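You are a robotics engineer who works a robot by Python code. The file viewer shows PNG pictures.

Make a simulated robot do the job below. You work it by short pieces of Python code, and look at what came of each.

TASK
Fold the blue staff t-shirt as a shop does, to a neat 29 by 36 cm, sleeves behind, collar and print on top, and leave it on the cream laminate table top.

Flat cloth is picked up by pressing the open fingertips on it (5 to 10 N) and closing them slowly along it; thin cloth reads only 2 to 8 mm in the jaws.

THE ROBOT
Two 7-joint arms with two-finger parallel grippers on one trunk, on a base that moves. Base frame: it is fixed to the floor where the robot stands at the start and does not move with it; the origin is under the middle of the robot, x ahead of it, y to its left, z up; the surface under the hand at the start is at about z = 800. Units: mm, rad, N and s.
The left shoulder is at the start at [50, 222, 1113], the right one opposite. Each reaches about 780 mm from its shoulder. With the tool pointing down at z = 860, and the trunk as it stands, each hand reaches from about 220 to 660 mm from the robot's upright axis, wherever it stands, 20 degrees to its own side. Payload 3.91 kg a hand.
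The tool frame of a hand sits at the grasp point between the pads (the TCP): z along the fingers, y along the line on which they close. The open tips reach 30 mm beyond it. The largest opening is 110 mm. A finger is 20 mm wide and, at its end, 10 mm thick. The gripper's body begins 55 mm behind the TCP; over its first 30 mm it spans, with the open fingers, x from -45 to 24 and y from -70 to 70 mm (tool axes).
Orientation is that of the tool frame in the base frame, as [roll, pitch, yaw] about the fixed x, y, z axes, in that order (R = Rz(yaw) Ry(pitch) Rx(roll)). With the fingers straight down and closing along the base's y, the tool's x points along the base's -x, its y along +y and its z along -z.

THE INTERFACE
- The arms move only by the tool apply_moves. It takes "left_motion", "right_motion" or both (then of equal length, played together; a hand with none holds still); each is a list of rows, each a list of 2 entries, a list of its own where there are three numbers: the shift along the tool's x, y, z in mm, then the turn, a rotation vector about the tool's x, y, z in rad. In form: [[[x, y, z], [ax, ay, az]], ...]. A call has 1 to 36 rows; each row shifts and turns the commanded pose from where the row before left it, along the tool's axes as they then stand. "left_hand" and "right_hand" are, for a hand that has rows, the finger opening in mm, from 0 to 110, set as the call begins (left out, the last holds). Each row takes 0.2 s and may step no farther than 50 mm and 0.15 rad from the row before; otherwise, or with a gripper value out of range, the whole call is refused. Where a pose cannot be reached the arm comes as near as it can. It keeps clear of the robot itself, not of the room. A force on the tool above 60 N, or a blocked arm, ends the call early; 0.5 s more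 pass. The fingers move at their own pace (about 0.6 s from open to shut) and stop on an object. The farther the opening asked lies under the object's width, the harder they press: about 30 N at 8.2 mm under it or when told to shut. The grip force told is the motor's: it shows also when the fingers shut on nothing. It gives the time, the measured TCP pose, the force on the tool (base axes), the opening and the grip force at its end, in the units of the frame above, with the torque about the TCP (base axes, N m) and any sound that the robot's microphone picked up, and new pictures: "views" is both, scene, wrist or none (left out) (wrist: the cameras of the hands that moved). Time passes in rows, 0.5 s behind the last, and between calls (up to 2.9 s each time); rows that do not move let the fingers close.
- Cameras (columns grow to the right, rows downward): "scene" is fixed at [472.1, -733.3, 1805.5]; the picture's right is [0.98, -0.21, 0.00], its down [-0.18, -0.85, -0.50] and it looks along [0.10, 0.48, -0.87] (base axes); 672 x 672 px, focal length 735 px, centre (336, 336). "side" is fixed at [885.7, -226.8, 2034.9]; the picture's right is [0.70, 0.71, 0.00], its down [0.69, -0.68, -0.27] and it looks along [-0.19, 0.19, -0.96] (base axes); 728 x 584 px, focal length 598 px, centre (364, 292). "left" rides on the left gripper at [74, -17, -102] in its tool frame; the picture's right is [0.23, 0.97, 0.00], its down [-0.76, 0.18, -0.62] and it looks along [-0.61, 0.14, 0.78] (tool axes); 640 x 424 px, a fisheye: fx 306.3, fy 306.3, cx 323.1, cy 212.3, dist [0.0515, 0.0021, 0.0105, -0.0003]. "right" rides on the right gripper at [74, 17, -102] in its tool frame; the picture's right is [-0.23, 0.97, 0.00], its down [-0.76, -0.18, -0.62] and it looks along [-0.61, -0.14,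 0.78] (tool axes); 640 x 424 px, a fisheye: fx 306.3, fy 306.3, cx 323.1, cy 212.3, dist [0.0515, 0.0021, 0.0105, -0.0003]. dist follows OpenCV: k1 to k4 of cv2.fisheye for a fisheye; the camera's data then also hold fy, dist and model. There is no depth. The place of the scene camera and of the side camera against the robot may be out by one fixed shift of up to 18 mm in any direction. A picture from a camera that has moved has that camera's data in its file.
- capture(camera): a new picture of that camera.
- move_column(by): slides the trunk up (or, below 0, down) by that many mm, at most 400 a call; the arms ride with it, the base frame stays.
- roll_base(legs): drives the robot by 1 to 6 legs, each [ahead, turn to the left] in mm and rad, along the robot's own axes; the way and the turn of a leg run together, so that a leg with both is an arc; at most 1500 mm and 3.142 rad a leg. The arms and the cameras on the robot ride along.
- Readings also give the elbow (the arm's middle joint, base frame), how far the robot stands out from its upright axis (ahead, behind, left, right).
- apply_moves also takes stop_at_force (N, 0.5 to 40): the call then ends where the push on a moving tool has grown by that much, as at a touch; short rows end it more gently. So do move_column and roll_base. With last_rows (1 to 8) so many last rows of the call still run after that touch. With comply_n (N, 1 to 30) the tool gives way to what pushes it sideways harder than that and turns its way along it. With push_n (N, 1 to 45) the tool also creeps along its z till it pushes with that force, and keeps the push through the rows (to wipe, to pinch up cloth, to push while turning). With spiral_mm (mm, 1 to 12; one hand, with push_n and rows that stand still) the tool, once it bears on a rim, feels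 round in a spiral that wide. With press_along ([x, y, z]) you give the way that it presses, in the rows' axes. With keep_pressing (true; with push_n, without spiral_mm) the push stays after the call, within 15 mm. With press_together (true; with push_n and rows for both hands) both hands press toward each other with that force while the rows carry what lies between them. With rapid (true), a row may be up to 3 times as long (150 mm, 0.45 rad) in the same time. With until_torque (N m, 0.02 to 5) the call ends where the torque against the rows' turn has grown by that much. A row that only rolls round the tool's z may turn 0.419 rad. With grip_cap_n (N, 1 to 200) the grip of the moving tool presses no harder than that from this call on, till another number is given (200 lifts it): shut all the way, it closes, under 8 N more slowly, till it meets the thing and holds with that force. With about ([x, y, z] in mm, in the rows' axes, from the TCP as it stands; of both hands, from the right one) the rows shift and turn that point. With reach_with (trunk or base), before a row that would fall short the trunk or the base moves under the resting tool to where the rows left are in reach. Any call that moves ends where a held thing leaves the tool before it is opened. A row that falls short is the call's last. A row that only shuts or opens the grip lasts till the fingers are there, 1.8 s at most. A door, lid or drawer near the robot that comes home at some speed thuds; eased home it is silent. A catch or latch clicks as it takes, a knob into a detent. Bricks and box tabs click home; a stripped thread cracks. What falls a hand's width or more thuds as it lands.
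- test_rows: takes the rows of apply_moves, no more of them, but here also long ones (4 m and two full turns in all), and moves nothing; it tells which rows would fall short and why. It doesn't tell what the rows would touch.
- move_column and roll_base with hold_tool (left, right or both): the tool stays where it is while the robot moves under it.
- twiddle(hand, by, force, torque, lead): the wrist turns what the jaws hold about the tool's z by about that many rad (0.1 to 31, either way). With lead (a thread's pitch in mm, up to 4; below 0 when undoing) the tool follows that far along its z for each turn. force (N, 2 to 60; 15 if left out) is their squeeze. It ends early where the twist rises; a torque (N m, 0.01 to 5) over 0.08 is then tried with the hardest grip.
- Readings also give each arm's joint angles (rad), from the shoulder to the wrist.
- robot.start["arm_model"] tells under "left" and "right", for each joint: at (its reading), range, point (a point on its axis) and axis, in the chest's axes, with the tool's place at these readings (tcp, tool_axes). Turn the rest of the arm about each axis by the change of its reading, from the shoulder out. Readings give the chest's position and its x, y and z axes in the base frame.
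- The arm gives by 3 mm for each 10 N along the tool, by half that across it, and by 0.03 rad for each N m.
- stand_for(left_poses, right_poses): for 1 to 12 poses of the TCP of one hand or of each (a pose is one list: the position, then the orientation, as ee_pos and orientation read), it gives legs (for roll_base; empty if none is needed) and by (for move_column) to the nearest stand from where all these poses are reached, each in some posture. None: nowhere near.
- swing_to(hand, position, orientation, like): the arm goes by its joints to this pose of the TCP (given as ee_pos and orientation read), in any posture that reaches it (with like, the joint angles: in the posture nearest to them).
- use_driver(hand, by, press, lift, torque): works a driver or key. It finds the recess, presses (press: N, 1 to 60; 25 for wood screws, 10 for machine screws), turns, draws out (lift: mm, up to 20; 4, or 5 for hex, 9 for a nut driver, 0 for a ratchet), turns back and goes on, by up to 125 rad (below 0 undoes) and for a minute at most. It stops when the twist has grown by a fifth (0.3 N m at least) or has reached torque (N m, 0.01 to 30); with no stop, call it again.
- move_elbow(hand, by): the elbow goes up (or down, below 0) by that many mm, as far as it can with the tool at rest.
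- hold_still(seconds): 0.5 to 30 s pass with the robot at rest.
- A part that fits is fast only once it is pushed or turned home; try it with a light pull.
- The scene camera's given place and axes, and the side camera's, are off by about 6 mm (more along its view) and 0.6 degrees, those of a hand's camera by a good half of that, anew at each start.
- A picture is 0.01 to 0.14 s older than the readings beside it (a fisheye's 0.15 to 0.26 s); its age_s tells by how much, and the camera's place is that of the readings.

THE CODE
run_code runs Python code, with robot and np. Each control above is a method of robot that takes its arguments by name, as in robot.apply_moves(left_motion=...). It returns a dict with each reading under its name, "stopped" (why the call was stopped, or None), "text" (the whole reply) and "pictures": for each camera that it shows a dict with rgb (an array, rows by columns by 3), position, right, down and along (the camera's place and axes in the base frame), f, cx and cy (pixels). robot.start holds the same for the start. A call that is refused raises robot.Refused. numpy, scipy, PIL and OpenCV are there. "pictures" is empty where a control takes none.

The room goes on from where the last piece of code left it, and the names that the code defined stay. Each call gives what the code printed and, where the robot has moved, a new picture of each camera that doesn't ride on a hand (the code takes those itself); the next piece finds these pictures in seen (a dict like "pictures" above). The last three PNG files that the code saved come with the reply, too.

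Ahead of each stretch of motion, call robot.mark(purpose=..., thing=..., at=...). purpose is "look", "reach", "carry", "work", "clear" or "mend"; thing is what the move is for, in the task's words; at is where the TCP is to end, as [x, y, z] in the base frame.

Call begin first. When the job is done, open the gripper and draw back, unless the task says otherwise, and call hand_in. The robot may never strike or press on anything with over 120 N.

Request:
begin()

```text
The code runs in /workdir/runs/start0.
clock: 0.0
left_ee_pos: [403.8, -16.1, 1063.5]
left_orientation: [-3.14, 0.0, -3.14]
left_ft_force: [0.0, 0.0, 0.0]
left_wrist_torque: [0.0, 0.0, 0.0]
left_width: 110.0
left_grasp_force: 0.0
left_joint angles: [1.847, 0.187, -1.442, 1.536, -1.302, 1.754, -1.751]
left_elbow: [334.0, 258.0, 1195.0]
right_ee_pos: [395.1, -395.3, 1010.0]
right_orientation: [-3.14, 0.002, 3.142]
right_ft_force: [0.0, 0.0, 0.0]
right_wrist_torque: [0.0, 0.0, 0.0]
right_width: 110.0
right_grasp_force: 0.1
right_joint angles: [-0.358, 2.105, 0.288, 1.799, 2.037, -1.356, 0.351]
right_elbow: [123.0, -476.0, 1252.0]
trunk travel left (down, up): [-355.0, 128.0]
robot x, y, heading: [-0.3, 1.3, -0.003]
stands out: [450.0, 290.0, 320.0, 550.0]
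chest position: [-0.0, -0.0, 1112.6]
chest axes: [[1.0, 0.0, 0.0], [0.0, 1.0, 0.0], [0.0, 0.0, 1.0]]
at 0 s; pictures: scene, side
```

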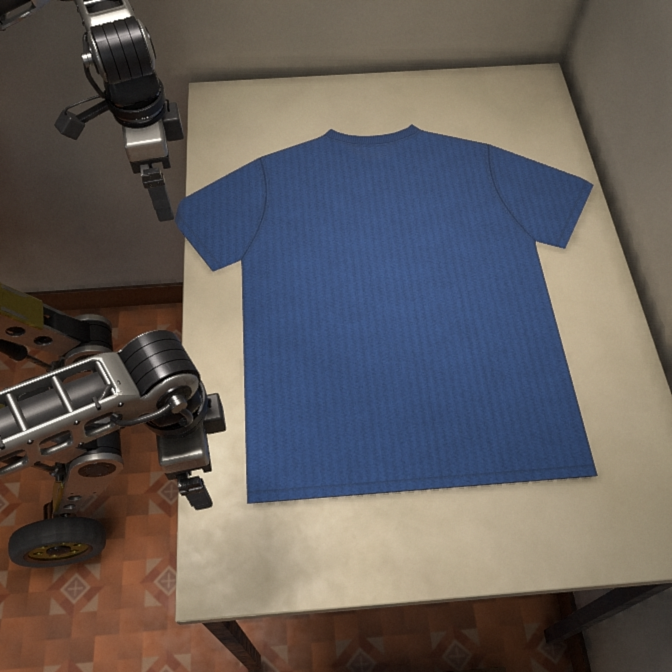

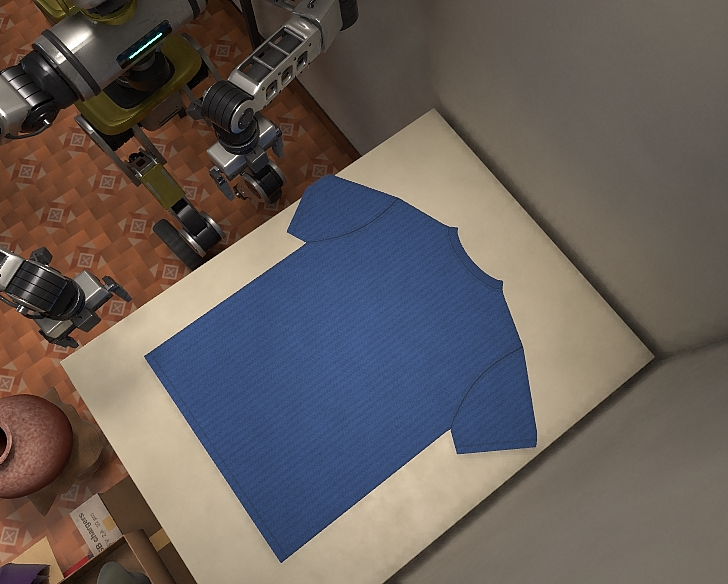

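```python
import numpy as np, cv2, json
from PIL import Image
st=robot.start
print(st.keys())
for k,p in st['pictures'].items():
    print(k,{a:b for a,b in p.items() if a!='rgb'})
print(json.dumps(st['arm_model'],default=lambda o:o.tolist()))
for k,p in st['pictures'].items():
    im=Image.fromarray(p['rgb']); im=im.resize((im.width*2,im.height*2),Image.LANCZOS); im.save(f'{k}0.png')
```

```text
dict_keys(['stopped', 'text', 'clock', 'left_ee_pos', 'left_orientation', 'left_ft_force', 'left_wrist_torque', 'left_width', 'left_grasp_force', 'left_joint angles', 'left_elbow', 'right_ee_pos', 'right_orientation', 'right_ft_force', 'right_wrist_torque', 'right_width', 'right_grasp_force', 'right_joint angles', 'right_elbow', 'trunk travel left (down, up)', 'robot x, y, heading', 'stands out', 'chest position', 'chest axes', 'pictures', 'arm_model'])
scene {'position': array([ 472.1, -733.3, 1805.5]), 'right': array([ 0.9783, -0.2074,  0.    ]), 'down': array([-0.1802, -0.8499, -0.4952]), 'along': array([ 0.1027,  0.4844, -0.8688]), 'f': 734.7, 'cx': 336.0, 'cy': 336.0, 'age_s': 0.106}
right {'position': array([ 321.6, -377.1, 1111.9]), 'right': array([2.270e-01, 9.739e-01, 3.000e-04]), 'down': array([ 0.7612, -0.1776,  0.6237]), 'along': array([ 0.6075, -0.1414, -0.7816]), 'f': 306.3, 'cx': 323.1, 'cy': 212.3, 'fy': 306.3, 'dist': array([ 0.0515,  0.0021,  0.0105, -0.0003]), 'model': 'fisheye', 'age_s': 0.162}
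left {'position': array([ 329.9,  -33.6, 1165.7]), 'right': array([-2.278e-01,  9.737e-01,  5.000e-04]), 'down': array([0.7621, 0.178 , 0.6225]), 'along': array([ 0.606 ,  0.1422, -0.7827]), 'f': 306.3, 'cx': 323.1, 'cy': 212.3, 'fy': 306.3, 'dist': array([ 0.0515,  0.0021,  0.0105, -0.0003]), 'model': 'fisheye', 'age_s': 0.241}
side {'position': array([ 885.7, -226.8, 2034.9]), 'right': array([0.7015, 0.7127, 0.    ]), 'down': array([ 0.6871, -0.6763, -0.2656]), 'along': array([-0.1893,  0.1863, -0.9641]), 'f': 598.2, 'cx': 364.0, 'cy': 292.0, 'age_s': 0.062}
{"left": {"at": [1.84586, 0.18745, -1.44182, 1.53502, -1.30184, 1.75458, -1.75039], "range": [[-1.15192, 2.96706], [-0.40143, 2.56563], [-2.56563, 2.56563], [0.03491, 2.51327], [-2.86234, 2.86234], [-2.00713, 2.00713], [-3.00197, 3.00197]], "point": [[50.0, 157.8, 0.0], [50.0, 222.2, 0.0], [134.4, 238.9, 23.8], [334.2, 258.2, 82.9], [369.3, 173.5, 105.0], [403.9, -15.9, 141.0], [403.9, -15.9, 86.0]], "axis": [[0.0, -1.0, 0.0], [-0.2717, 0.0, 0.9624], [-0.9455, -0.1863, -0.2669], [0.2925, -0.1264, -0.9479], [-0.1765, 0.967, -0.1835], [0.9838, 0.1795, -0.0006], [0.0005, 0.0009, 1.0]], "slides": [false, false, false, false, false, false, false], "tcp": [403.8, -16.1, -49.0], "tool_axes": [[-1.0, -0.0009, 0.0005], [-0.0009, 1.0, -0.0009], [-0.0005, -0.0009, -1.0]]}, "right": {"at": [-0.35727, 2.10452, 0.28711, 1.79943, 2.03645, -1.3563, 0.35011], "range": [[-1.15192, 2.96706], [-0.40143, 2.56563], [-2.56563, 2.56563], [0.03491, 2.51327], [-2.86234, 2.86234], [-2.00713, 2.00713], [-3.00197, 3.00197]], "point": [[50.0, -157.8, 0.0], [50.0, -222.2, 0.0], [65.9, -299.1, 42.6], [122.6, -475.6, 139.7], [215.1, -460.8, 129.0], [394.9, -395.1, 87.4], [395.0, -395.1, 32.4]], "axis": [[0.0, -1.0, 0.0], [-0.9368, 0.0, 0.3498], [0.178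, -0.8609, 0.4767], [0.0234, 0.488, 0.8726], [0.9178, 0.3355, -0.2122], [0.3436, -0.9391, 0.0013], [0.0011, -0.001, -1.0]], "slides": [false, false, false, false, false, false, false], "tcp": [395.1, -395.3, -102.6], "tool_axes": [[-1.0, -0.0005, -0.0011], [-0.0005, 1.0, -0.001], [0.0011, -0.001, -1.0]]}}
at 0 s; pictures: right0.png, left0.png, side0.png
```

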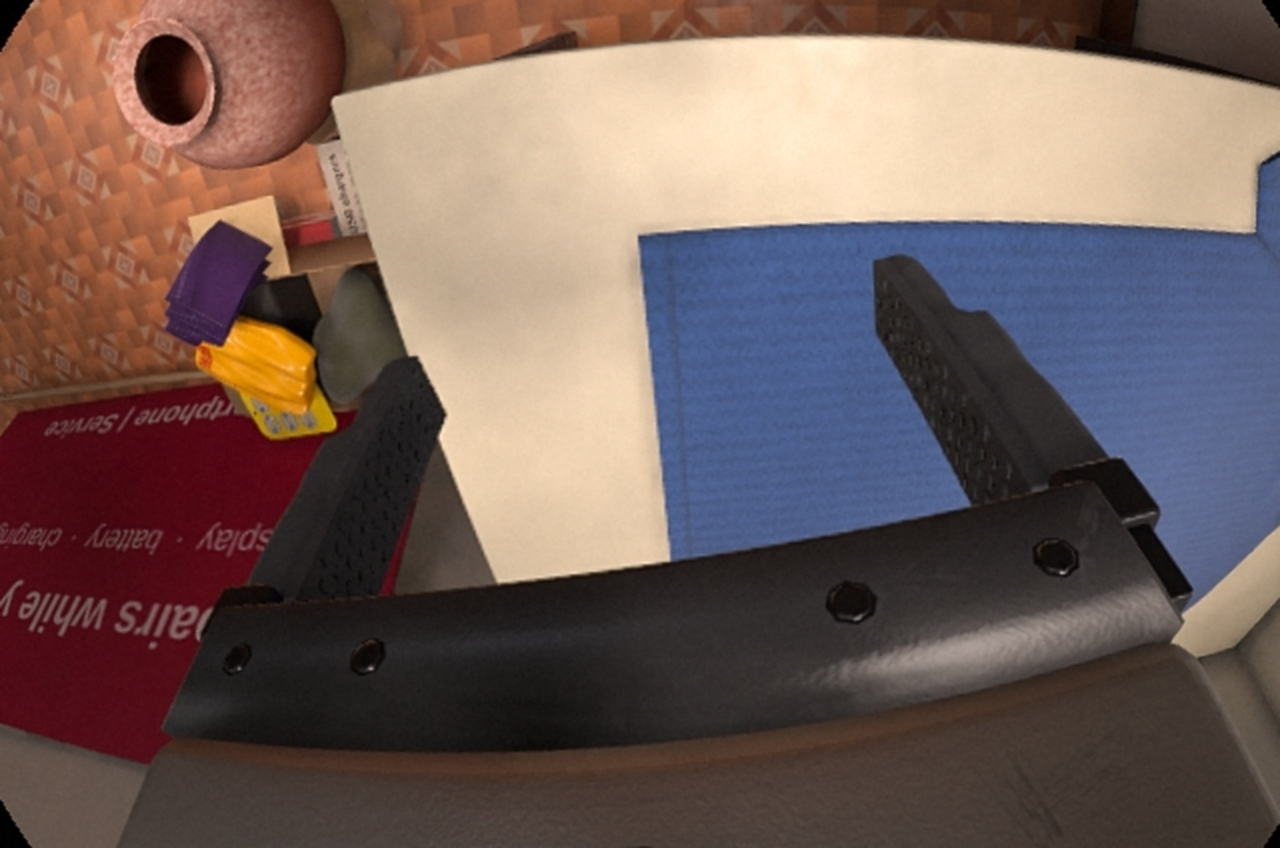

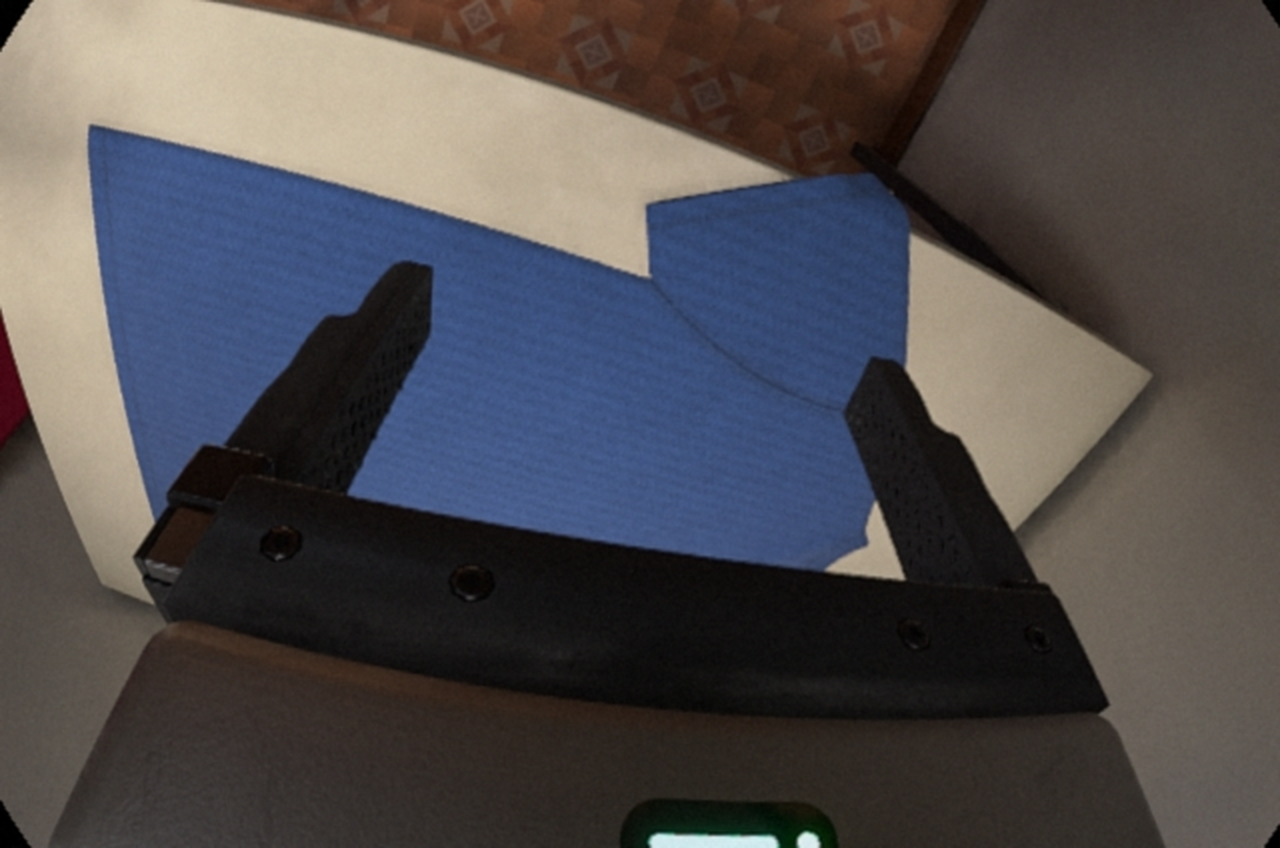

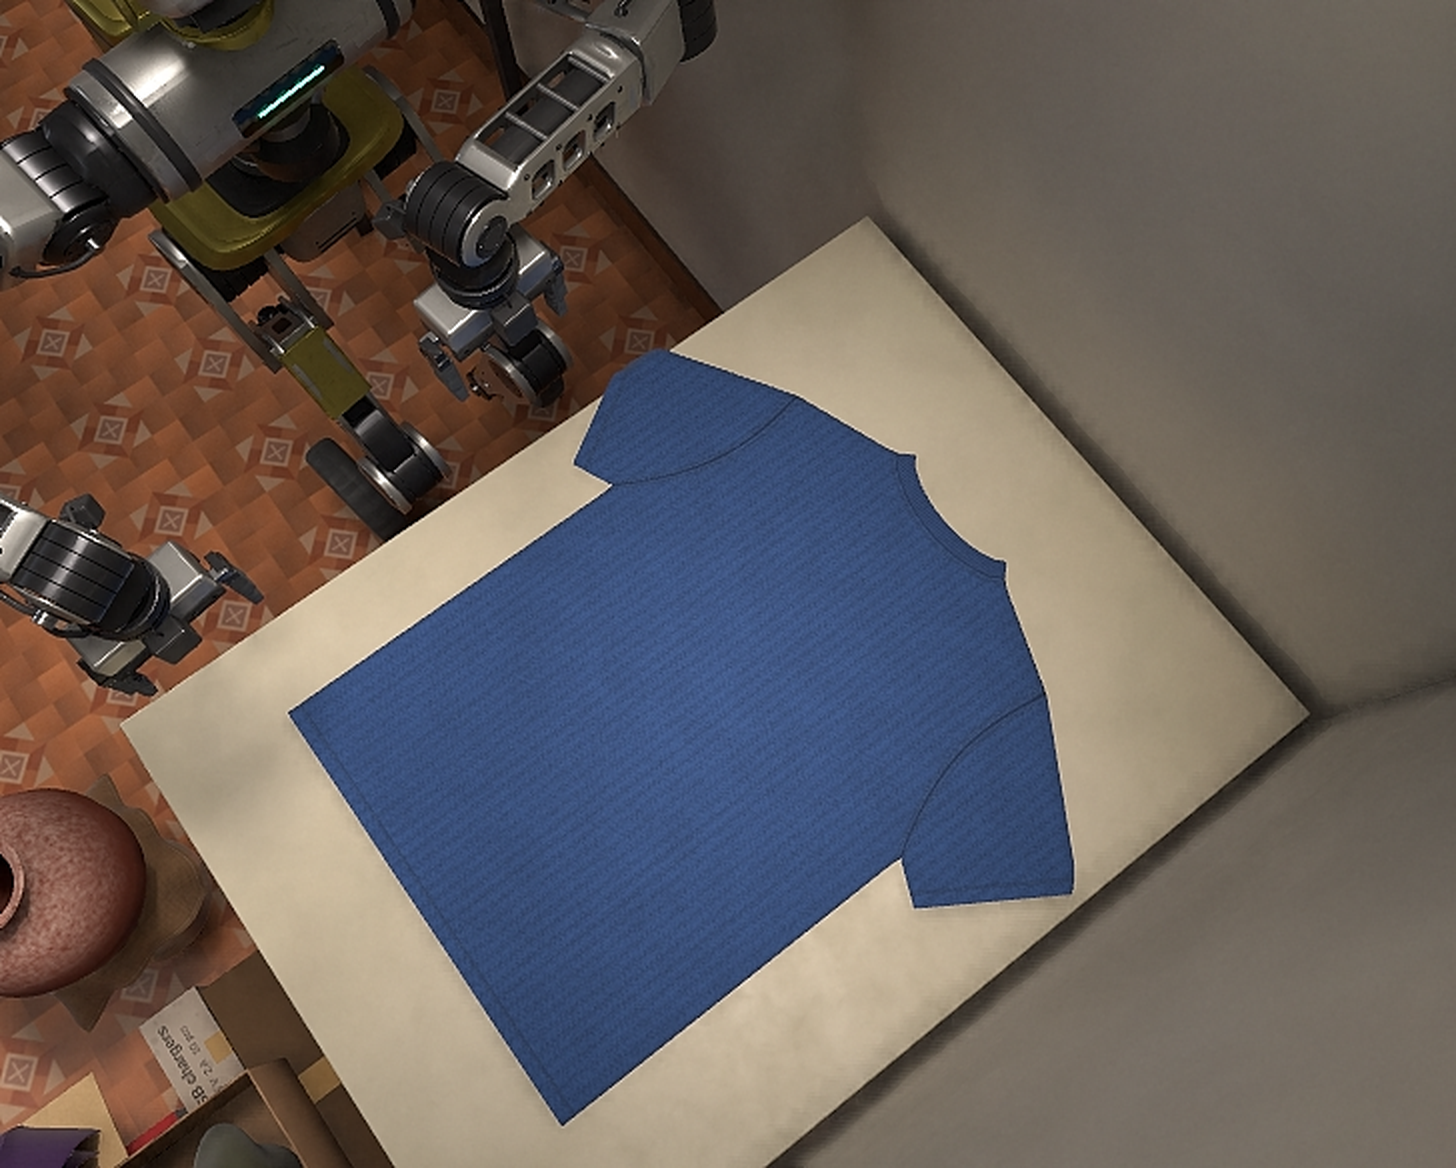

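```python
from scipy.spatial.transform import Rotation as Rot
from PIL import ImageDraw
def ray(p,u,v):
    if p.get('model')=='fisheye':
        K=np.array([[p['f'],0,p['cx']],[0,p['fy'],p['cy']],[0,0,1.]])
        x,y=cv2.fisheye.undistortPoints(np.array([[[u,v]]],float),K,np.array(p['dist'],float))[0,0]
    else:
        x,y=(u-p['cx'])/p['f'],(v-p['cy'])/p['f']
    d=np.array(p['along'])+x*np.array(p['right'])+y*np.array(p['down'])
    return np.array(p['position'],float),d/np.linalg.norm(d)
def onz(p,u,v,z=800):
    o,d=ray(p,u,v); return o+d*(z-o[2])/d[2]
def proj(p,P):
    P=np.asarray(P,float); q=P-np.array(p['position'])
    X,Y,Z=q@np.array(p['right']),q@np.array(p['down']),q@np.array(p['along'])
    if p.get('model')=='fisheye':
        r=np.hypot(X,Y); th=np.arctan2(r,Z); k=p['dist']
        td=th*(1+k[0]*th**2+k[1]*th**4+k[2]*th**6+k[3]*th**8)
        return np.stack([p['cx']+p['f']*td*X/(r+1e-9),p['cy']+p['fy']*td*Y/(r+1e-9)],-1)
    return np.stack([p['cx']+p['f']*X/Z,p['cy']+p['f']*Y/Z],-1)
def tri(rs):
    A=np.zeros((3,3));b=np.zeros(3)
    for o,d in rs:
        M=np.eye(3)-np.outer(d,d);A+=M;b+=M@o
    X=np.linalg.solve(A,b)
    return X,[round(float(np.linalg.norm(np.cross(X-o,d))),1) for o,d in rs]
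P0=st['pictures']
pts={'hemN':((248,503),(144.5,356.5),{'right':(319.5,118),'left':(45,62.5)}),
'hemF':((597,476),(281,562.5),{}),
'pitN':((242,260),(306,242.5),{'left':(325.5,139.5)}),
'pitF':((535,241),(450.5,429.5),{}),
'slvNlow':((213,271),(287.3,232),{'left':(323.5,102.5)}),
'slvFlow':((566,248),(457.5,454),{}),
'slvFtop':((593,185),(536.5,446.5),{}),
'shN':((264,156.5),(399,198.5),{}),
'shF':((489,144),(522.5,346.5),{}),
'colN':((330.5,129),(457.5,227.5),{}),
'colF':((412.5,124),(502.5,281),{}),
'tabNR':((176.5,622),(60.5,361.5),{'right':(166.5,49)}),
'tabNL':((189,83),(433,108.5),{'left':(576,187.5)}),
'tabFL':((559.5,63.5),(654.5,356.5),{}),
}
for k,(a,b,o) in pts.items():
    X,e=tri([ray(P0['scene'],*a),ray(P0['side'],*b)])
    print(k,X.round(),e,onz(P0['scene'],*a).round(),onz(P0['side'],*b).round(),{c:onz(P0[c],*uv).round() for c,uv in o.items()})
def ortho(p,z=800,x0=250,x1=1450,y0=-650,y1=650,s=0.8,grid=True):
    xs=np.arange(x1,x0,-1/s); ys=np.arange(y1,y0,-1/s)
    XX,YY=np.meshgrid(xs,ys,indexing='ij')
    uv=proj(p,np.stack([XX,YY,np.full_like(XX,z)],-1)).astype(np.float32)
    im=cv2.remap(np.ascontiguousarray(p['rgb']),uv[...,0]-0.5,uv[...,1]-0.5,cv2.INTER_CUBIC)
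    im=Image.fromarray(im)
    if grid:
        d=ImageDraw.Draw(im,'RGBA')
        for x in range(int(np.ceil(x0/100))*100,int(x1),100):
            d.line([(0,(x1-x)*s),(im.width,(x1-x)*s)],fill=(255,255,0,70)); d.text((2,(x1-x)*s),str(x),fill=(255,0,0,255))
        for y in range(int(np.ceil(y0/100))*100,int(y1),100):
            d.line([((y1-y)*s,0),((y1-y)*s,im.height)],fill=(255,255,0,70)); d.text(((y1-y)*s+2,2),str(y),fill=(255,0,0,255))
    return im
ortho(P0['scene']).save('o1.png'); ortho(P0['side']).save('o2.png')
Image.fromarray(P0['scene']['rgb']).resize((1344,1344),Image.LANCZOS).save('s.png')
```

```text
hemN [ 418. -410.  796.] [3.2, 3.2] [ 415. -409.  800.] [ 422. -411.  800.] {'right': array([ 438., -408.,  800.]), 'left': array([ 441., -407.,  800.])}
hemF [ 911. -474.  795.] [3.2, 3.2] [ 906. -474.  800.] [ 913. -476.  800.] {}
pitN [470.   2. 798.] [3.3, 3.3] [467.   3. 800.] [474.   0. 800.] {'left': array([495.,   8., 800.])}
pitF [966. -62. 797.] [5.1, 5.1] [961. -61. 800.] [970. -65. 800.] {}
slvNlow [421.  -9. 795.] [4.8, 4.8] [417.  -9. 800.] [427. -12. 800.] {'left': array([446.,  -6., 800.])}
slvFlow [1010.  -88.  800.] [3.6, 3.6] [1007.  -86.  800.] [1013.  -90.  800.] {}
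slvFtop [1111.   37.  795.] [4.6, 4.6] [1104.   36.  800.] [1113.   33.  800.] {}
shN [542. 220. 802.] [2.3, 2.3] [540. 225. 800.] [544. 220. 800.] {}
shF [957. 168. 798.] [3.8, 3.8] [953. 169. 800.] [960. 165. 800.] {}
colN [678. 267. 796.] [4.8, 4.8] [674. 267. 800.] [683. 262. 800.] {}
colF [831. 245. 799.] [4.6, 4.6] [827. 247. 800.] [835. 241. 800.] {}
tabNR [ 301. -544.  789.] [1.6, 1.6] [ 302. -545.  800.] [ 308. -542.  800.] {'right': array([ 319., -541.,  800.])}
tabNL [432. 446. 795.] [5.8, 5.8] [427. 445. 800.] [439. 439. 800.] {'left': array([458., 452., 800.])}
tabFL [1164.  350.  795.] [4.2, 4.2] [1158.  348.  800.] [1166.  345.  800.] {}
at 0 s; pictures: o1.png, o2.png, s.png
```

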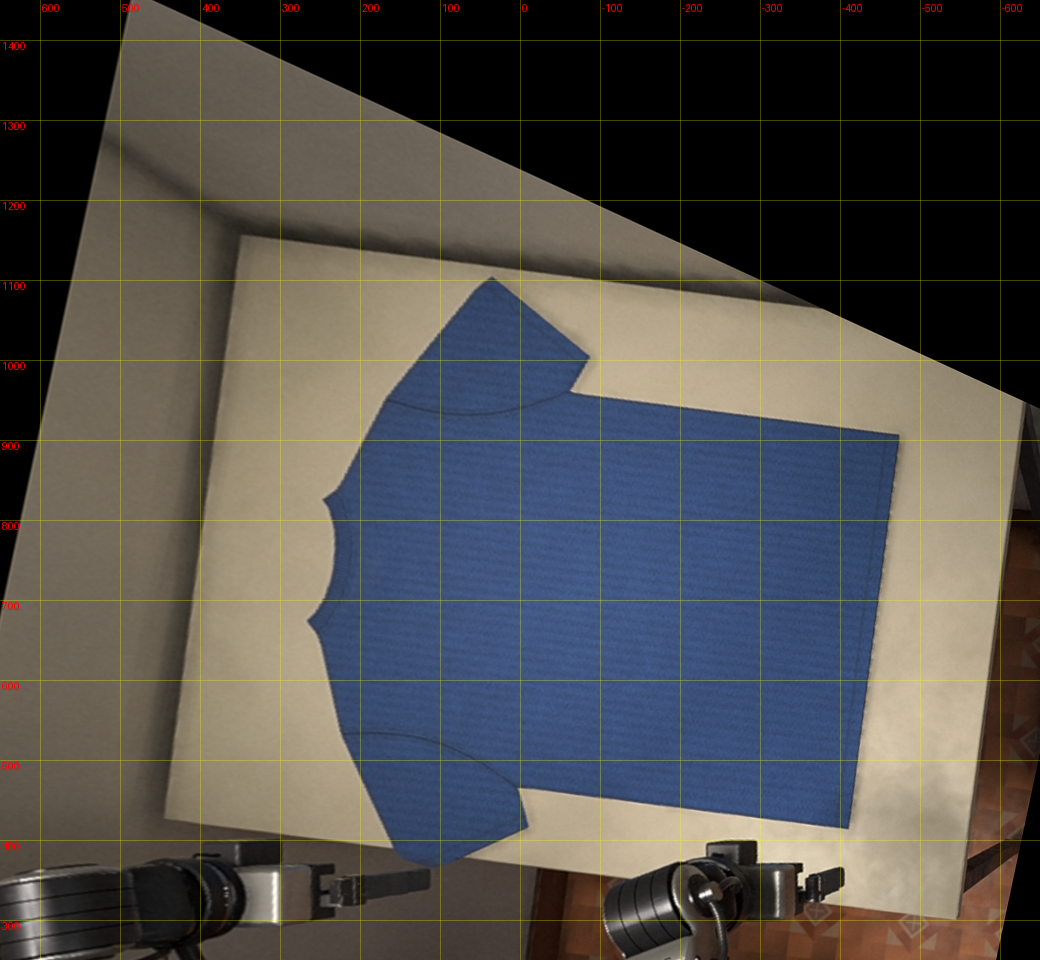

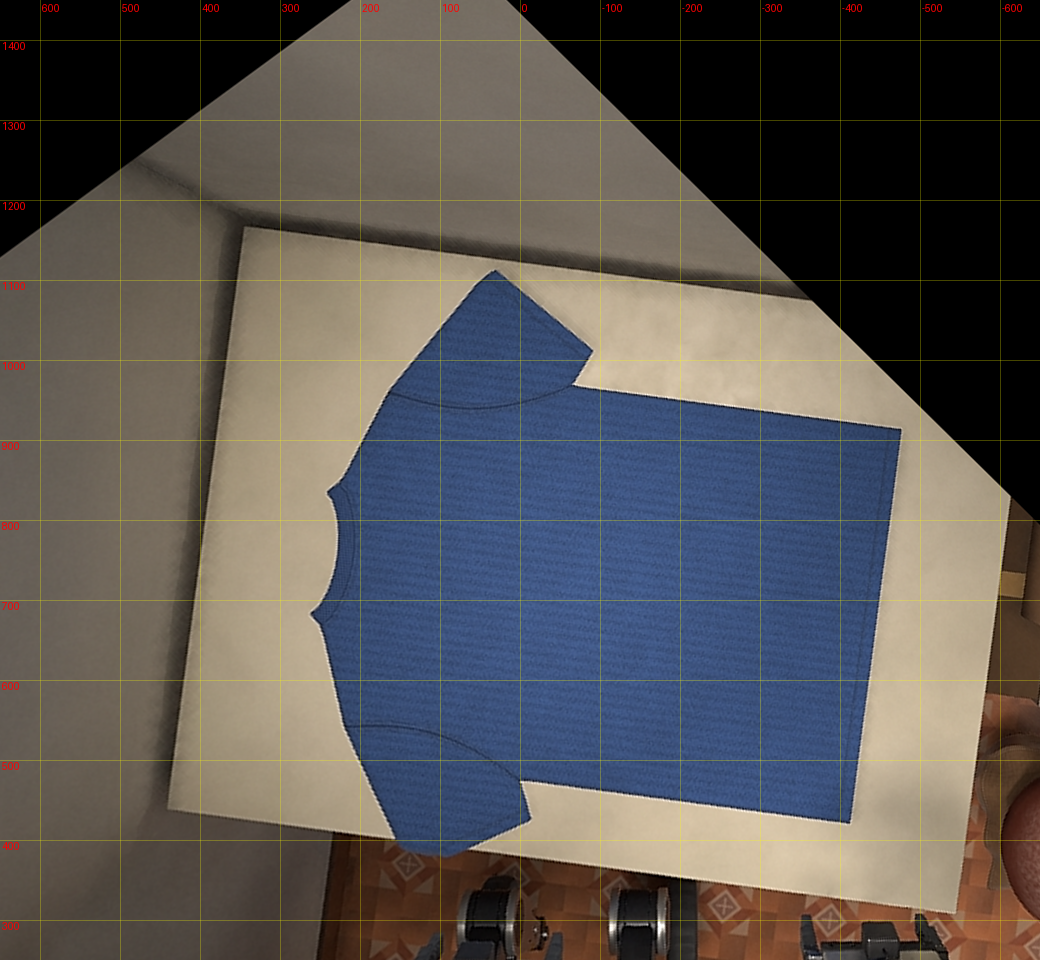

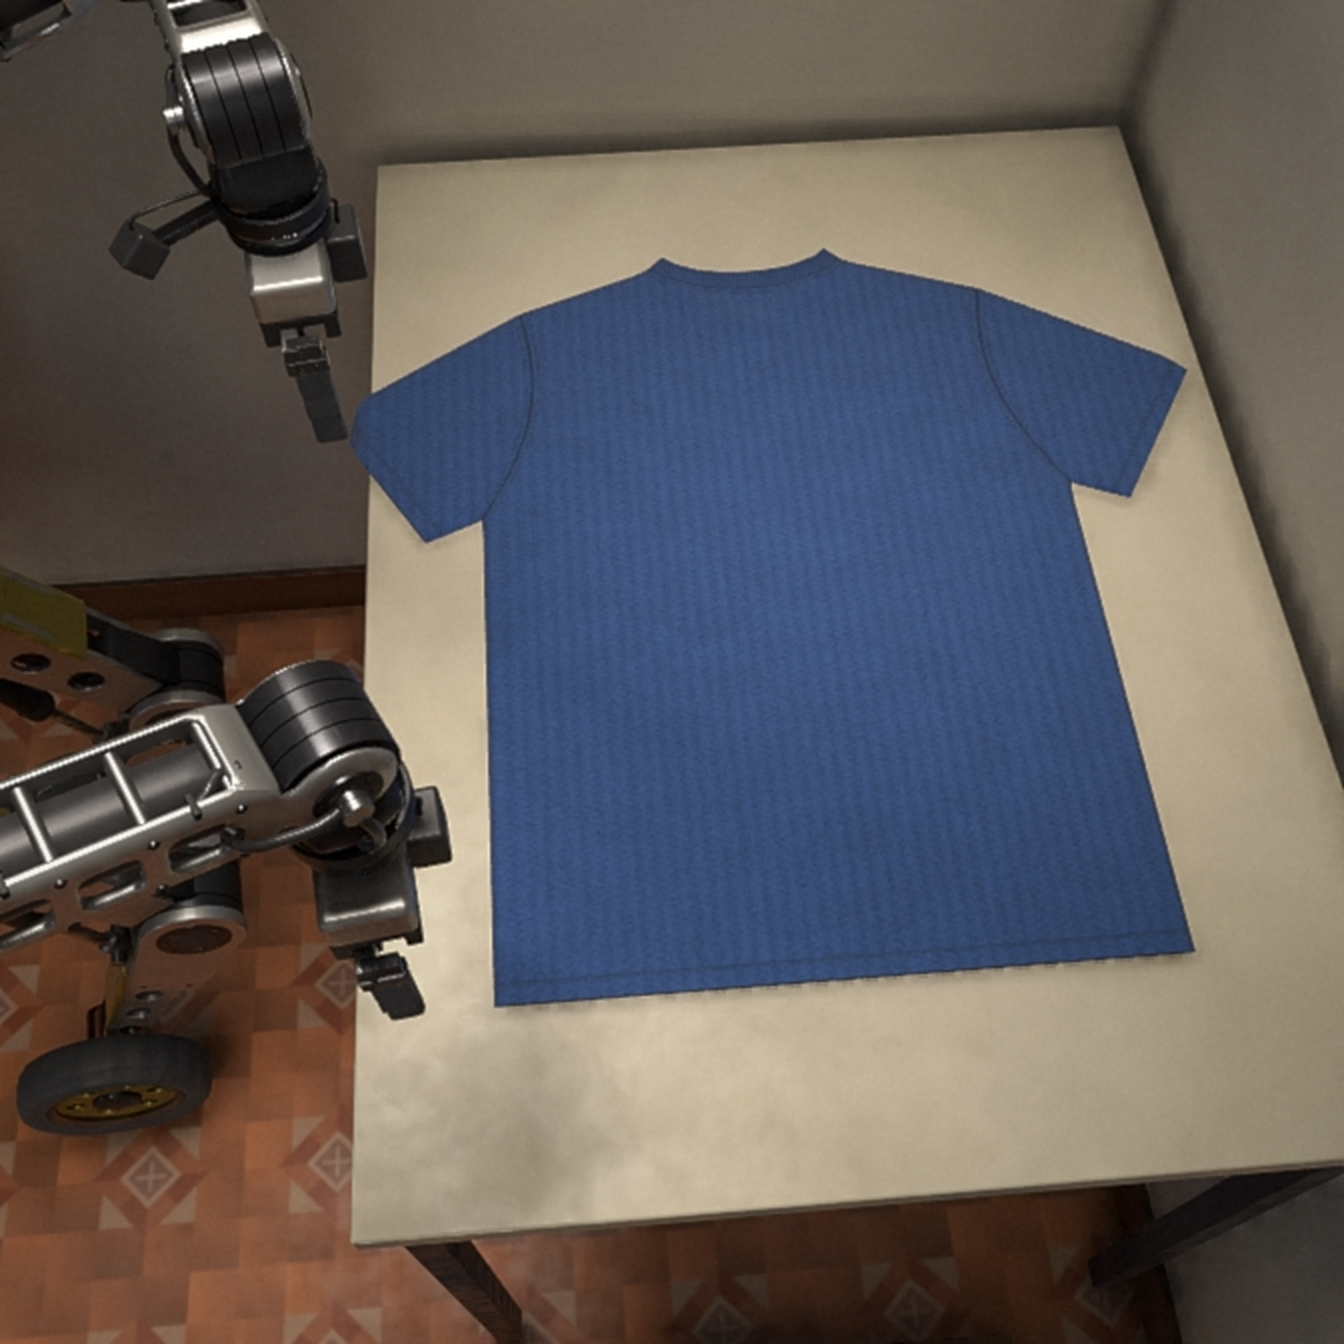

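```python
def crop(p,box,s,name):
    im=Image.fromarray(p['rgb']).crop(box); im=im.resize((im.width*s,im.height*s),Image.LANCZOS)
    a=(np.array(im)/255.)**0.7*255; im=Image.fromarray(a.astype(np.uint8))
    d=ImageDraw.Draw(im,'RGBA')
    for x in range((box[0]//20+1)*20,box[2],20):
        d.line([((x-box[0])*s,0),((x-box[0])*s,8)],fill=(0,255,0,255)); d.text(((x-box[0])*s+2,8),str(x),fill=(0,255,0,255))
    for y in range((box[1]//20+1)*20,box[3],20):
        d.line([(0,(y-box[1])*s),(8,(y-box[1])*s)],fill=(0,255,0,255)); d.text((10,(y-box[1])*s),str(y),fill=(0,255,0,255))
    im.save(name); return im
crop(P0['side'],(0,0,340,360),4,'a.png')
crop(P0['scene'],(0,230,260,600),4,'b.png')
crop(P0['scene'],(0,0,260,260),4,'c.png')
print(robot.stand_for.__doc__)
print([m for m in dir(robot) if not m.startswith('_')])
```

```text
None
['Refused', 'start']
at 0 s; pictures: a.png, b.png, c.png
```

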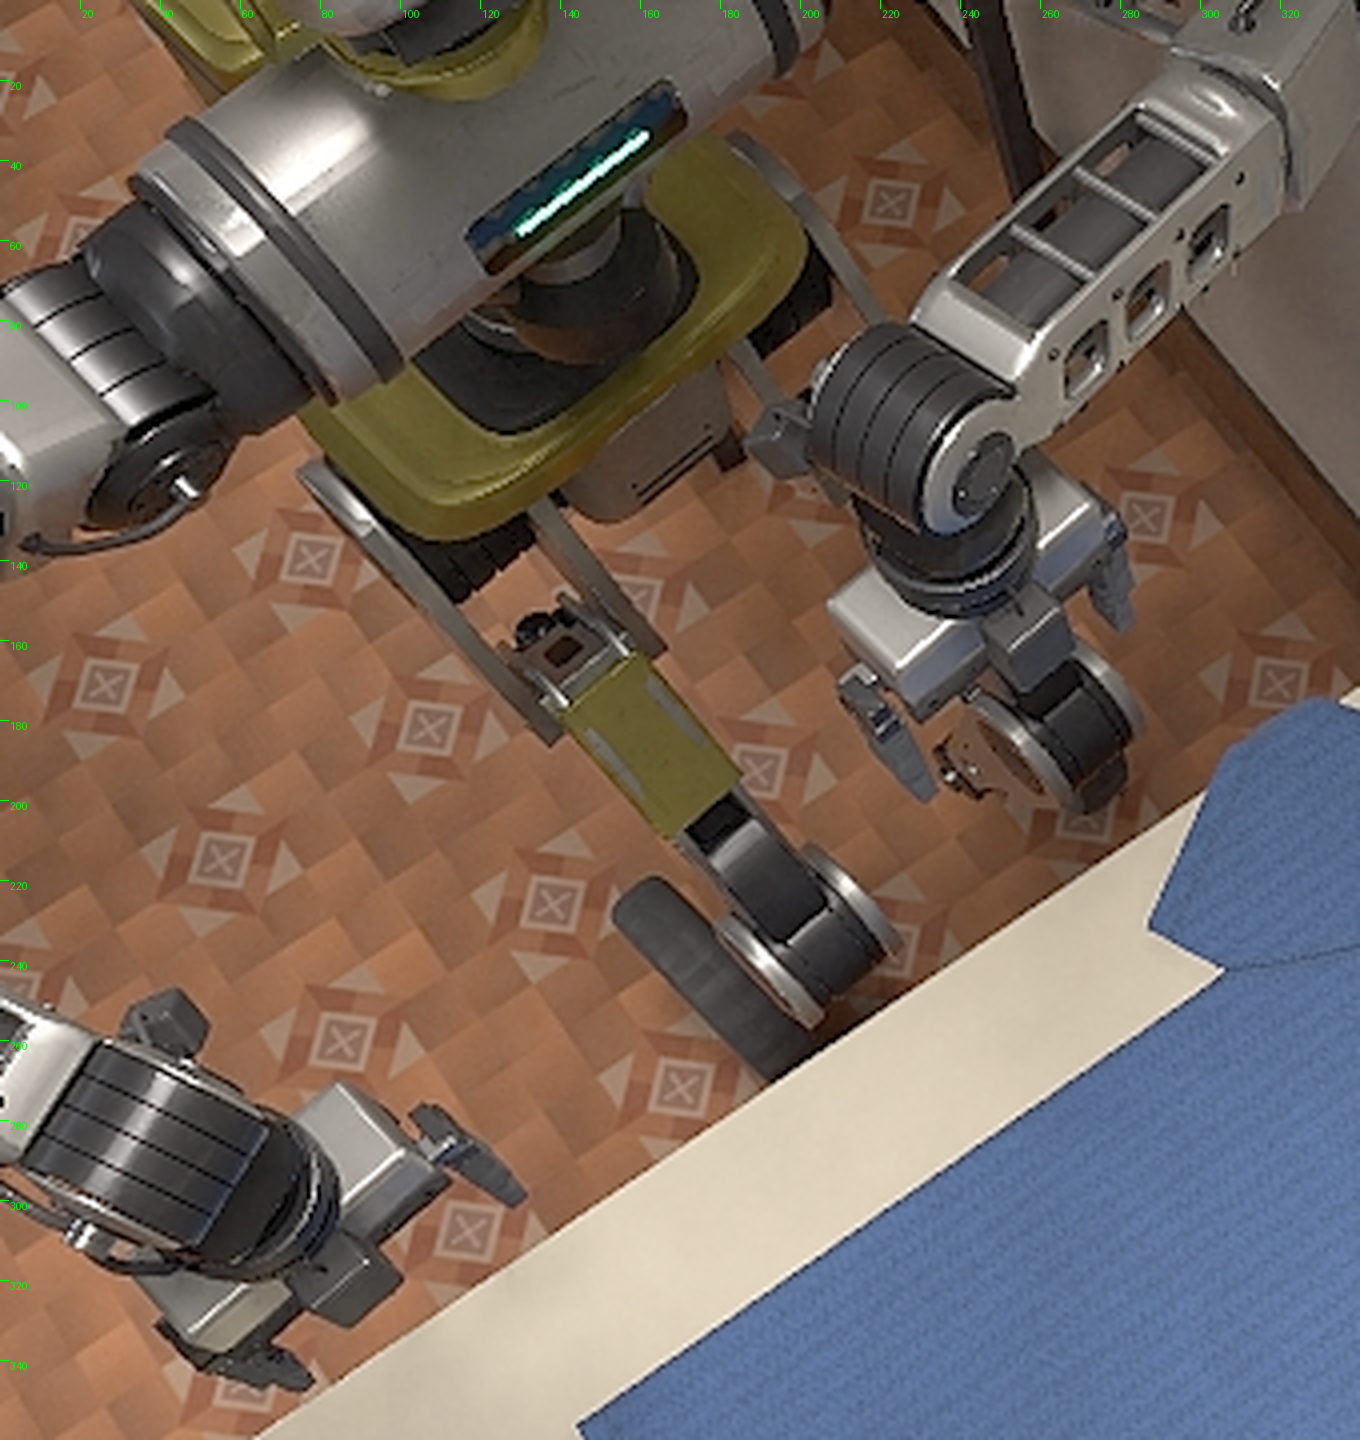

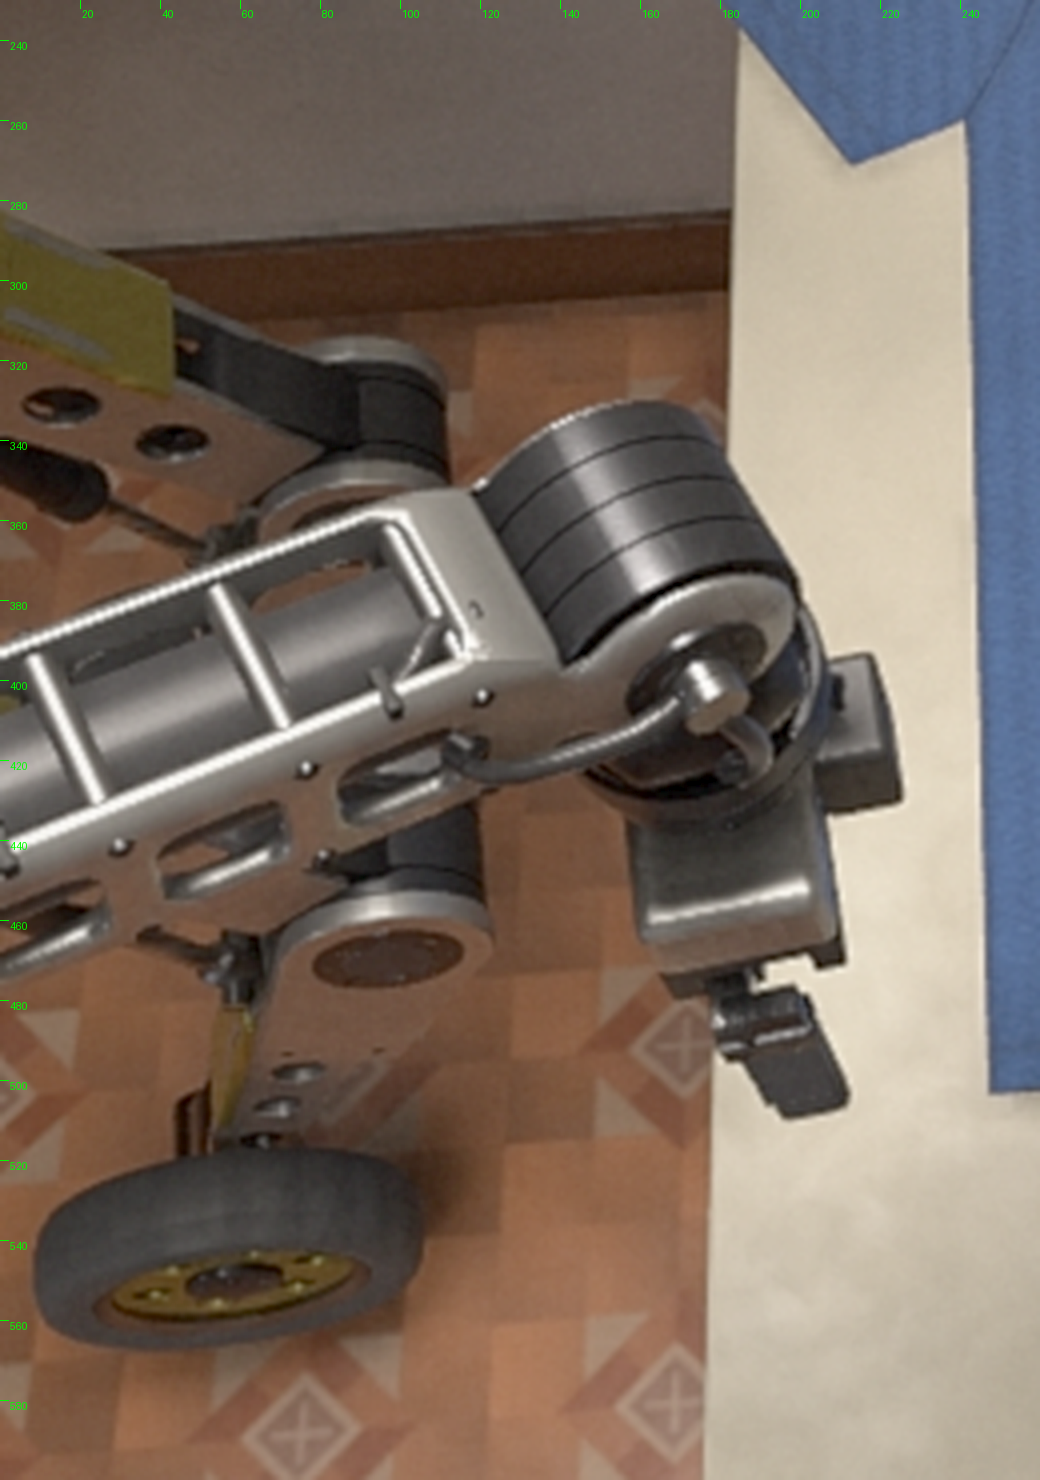

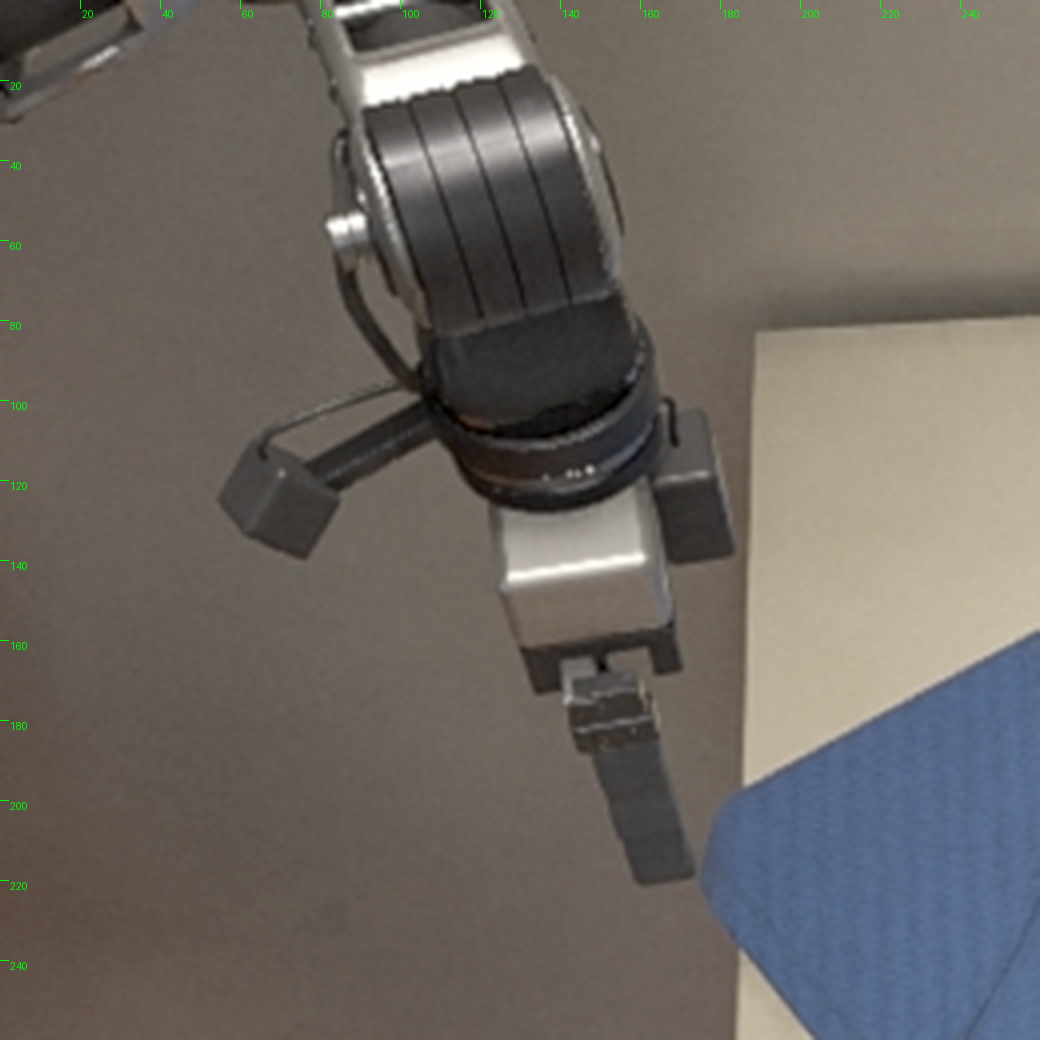

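```python
S,D=P0['scene'],P0['side']
print('knee',tri([ray(S,97,470),ray(D,192,243)]))
print('wheel',tri([ray(S,59,550),ray(D,175,247)]))
def ony(p,u,v,y):
    o,d=ray(p,u,v); return (o+d*(y-o[1])/d[1]).round()
for z in (700,750,800,850,900,950):
    print(z,'pelvis R',onz(D,112,134,z).round(),'pelvis L',onz(D,202,62,z).round(),'mid',onz(D,160,103,z).round(),'belly',onz(D,168,120,z).round(), 'thigh top',onz(D,150,170,z).round(),'bracket',onz(D,138,185,z).round(),onz(D,166,162,z).round())
print('Lthigh cover end',ony(S,43,328,80),ony(S,42,301,140))
for z in (450,500,550,600,650): print(z,onz(D,167,209,z).round(),onz(D,185,193,z).round())
# fingertips
for nm,T in (('L',np.array(st['left_ee_pos'])),('R',np.array(st['right_ee_pos']))):
    for sy in (-60,60):
        P=T+[0,sy,-30]
        print(nm,sy,proj(S,P).round(1),proj(D,P).round(1))
print(tri([ray(S,166,219.5),ray(D,232,198)]),tri([ray(S,204,507),ray(D,76,346)]))
```

```text
knee (array([ 116.31219362, -162.27700151,  420.61876717]), [3.2, 3.2])
wheel (array([ -65.19503987, -201.87177347,   95.51918562]), [0.6, 0.6])
700 pelvis R [-109. -130.  700.] pelvis L [-111.  166.  700.] mid [-93.  11. 700.] belly [-42.  -5. 700.] thigh top [  34. -125.  700.] bracket [  45. -171.  700.] [ 45. -83. 700.]
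750 pelvis R [ -72. -134.  750.] pelvis L [-73. 151. 750.] mid [-57.   2. 750.] belly [ -7. -14. 750.] thigh top [  66. -129.  750.] bracket [  77. -174.  750.] [ 77. -89. 750.]
800 pelvis R [ -35. -137.  800.] pelvis L [-36. 136. 800.] mid [-20.  -7. 800.] belly [ 28. -22. 800.] thigh top [  98. -133.  800.] bracket [ 108. -176.  800.] [108. -94. 800.]
850 pelvis R [   3. -141.  850.] pelvis L [  1. 121. 850.] mid [ 17. -16. 850.] belly [ 63. -30. 850.] thigh top [ 130. -137.  850.] bracket [ 140. -178.  850.] [ 139. -100.  850.]
900 pelvis R [  40. -145.  900.] pelvis L [ 39. 107. 900.] mid [ 53. -24. 900.] belly [ 97. -39. 900.] thigh top [ 162. -140.  900.] bracket [ 171. -180.  900.] [ 171. -105.  900.]
950 pelvis R [  77. -148.  950.] pelvis L [ 76.  92. 950.] mid [ 90. -33. 950.] belly [132. -47. 950.] thigh top [ 194. -144.  950.] bracket [ 202. -182.  950.] [ 202. -110.  950.]
Lthigh cover end [ 69.  80. 587.] [ 70. 140. 591.]
450 [   4. -149.  450.] [  2. -80. 450.]
500 [  32. -152.  500.] [ 30. -85. 500.]
550 [  60. -154.  550.] [ 58. -90. 550.]
600 [  88. -156.  600.] [ 86. -94. 600.]
650 [ 116. -159.  650.] [114. -99. 650.]
L -60 [184.  213.3] [236.8 199.9]
L 60 [175.  148.2] [285.6 157.9]
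R -60 [220.2 498.3] [ 79.8 346.7]
R 60 [207.4 404.7] [132.6 301. ]
(array([ 382.55776171,  -75.13951355, 1020.35894396]), [5.8, 5.8]) (array([ 378.18245809, -460.13958031,  966.32200826]), [4.9, 4.9])
at 0 s; pictures: none, as the robot has not moved
```

```python
from scipy.optimize import least_squares
crop(P0['left'],(160,110,480,230),4,'a.png'); crop(P0['right'],(150,100,480,230),4,'b.png')
for c,sy in (('left',1),('right',1)):
    T=np.array(st[c+'_ee_pos'])
    for y in (-55,55):
        print(c,y,[proj(P0[c],T+[x,y,-30]).round(1) for x in (-10,10)])
eu=np.array([0.9917,-0.1287,0]); ev=np.array([0.1287,0.9917,0]); O=np.array([682,-440,0.])
def uv(P): q=np.asarray(P)-O; return np.array([q@eu,q@ev,P[2]])
off=np.array([19,2,0])
for px in [(30,312),(100,308),(180,303)]: print('base of skirting',uv(onz(S,*px,z=0)+off).round())
for px in [(290,80),(330,125),(355,152)]: print('side skirting',uv(onz(D,*px,z=0)+off).round())
print('robot',uv(np.array([0,0,0.])).round())
print('sleeve tip',[uv(tri([ray(P0['left'],*l),(ray(S,*s)[0]+[19,2,5],ray(S,*s)[1])])[0]).round() for l,s in [((437,87),(175,218)),((452,103),(181,201))]])
print(robot.test_rows(left_motion=[[[100,100,150],[0,0,0]]]))
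```

```text
left -55 [array([215.2, 127.3]), array([213.6, 163.1])]
left 55 [array([431. , 172.4]), array([416.2, 202.4])]
right -55 [array([213.2, 171.9]), array([228.1, 201.9])]
right 55 [array([429.5, 126.6]), array([431.1, 162.5])]
base of skirting [-943.  862.    0.]
base of skirting [-743.  860.    0.]
base of skirting [-512.  858.   -0.]
side skirting [-1114.   869.     0.]
side skirting [-860.  877.    0.]
side skirting [-711.  884.    0.]
robot [-733.  349.    0.]
sleeve tip [array([-365.,  520.,  801.]), array([-355.,  545.,  813.])]
{'stopped': None, 'text': 'every row is in reach', 'every row is in reach': '', 'pictures': {}}
at 0 s; pictures: scene, side, a.png, b.png
```

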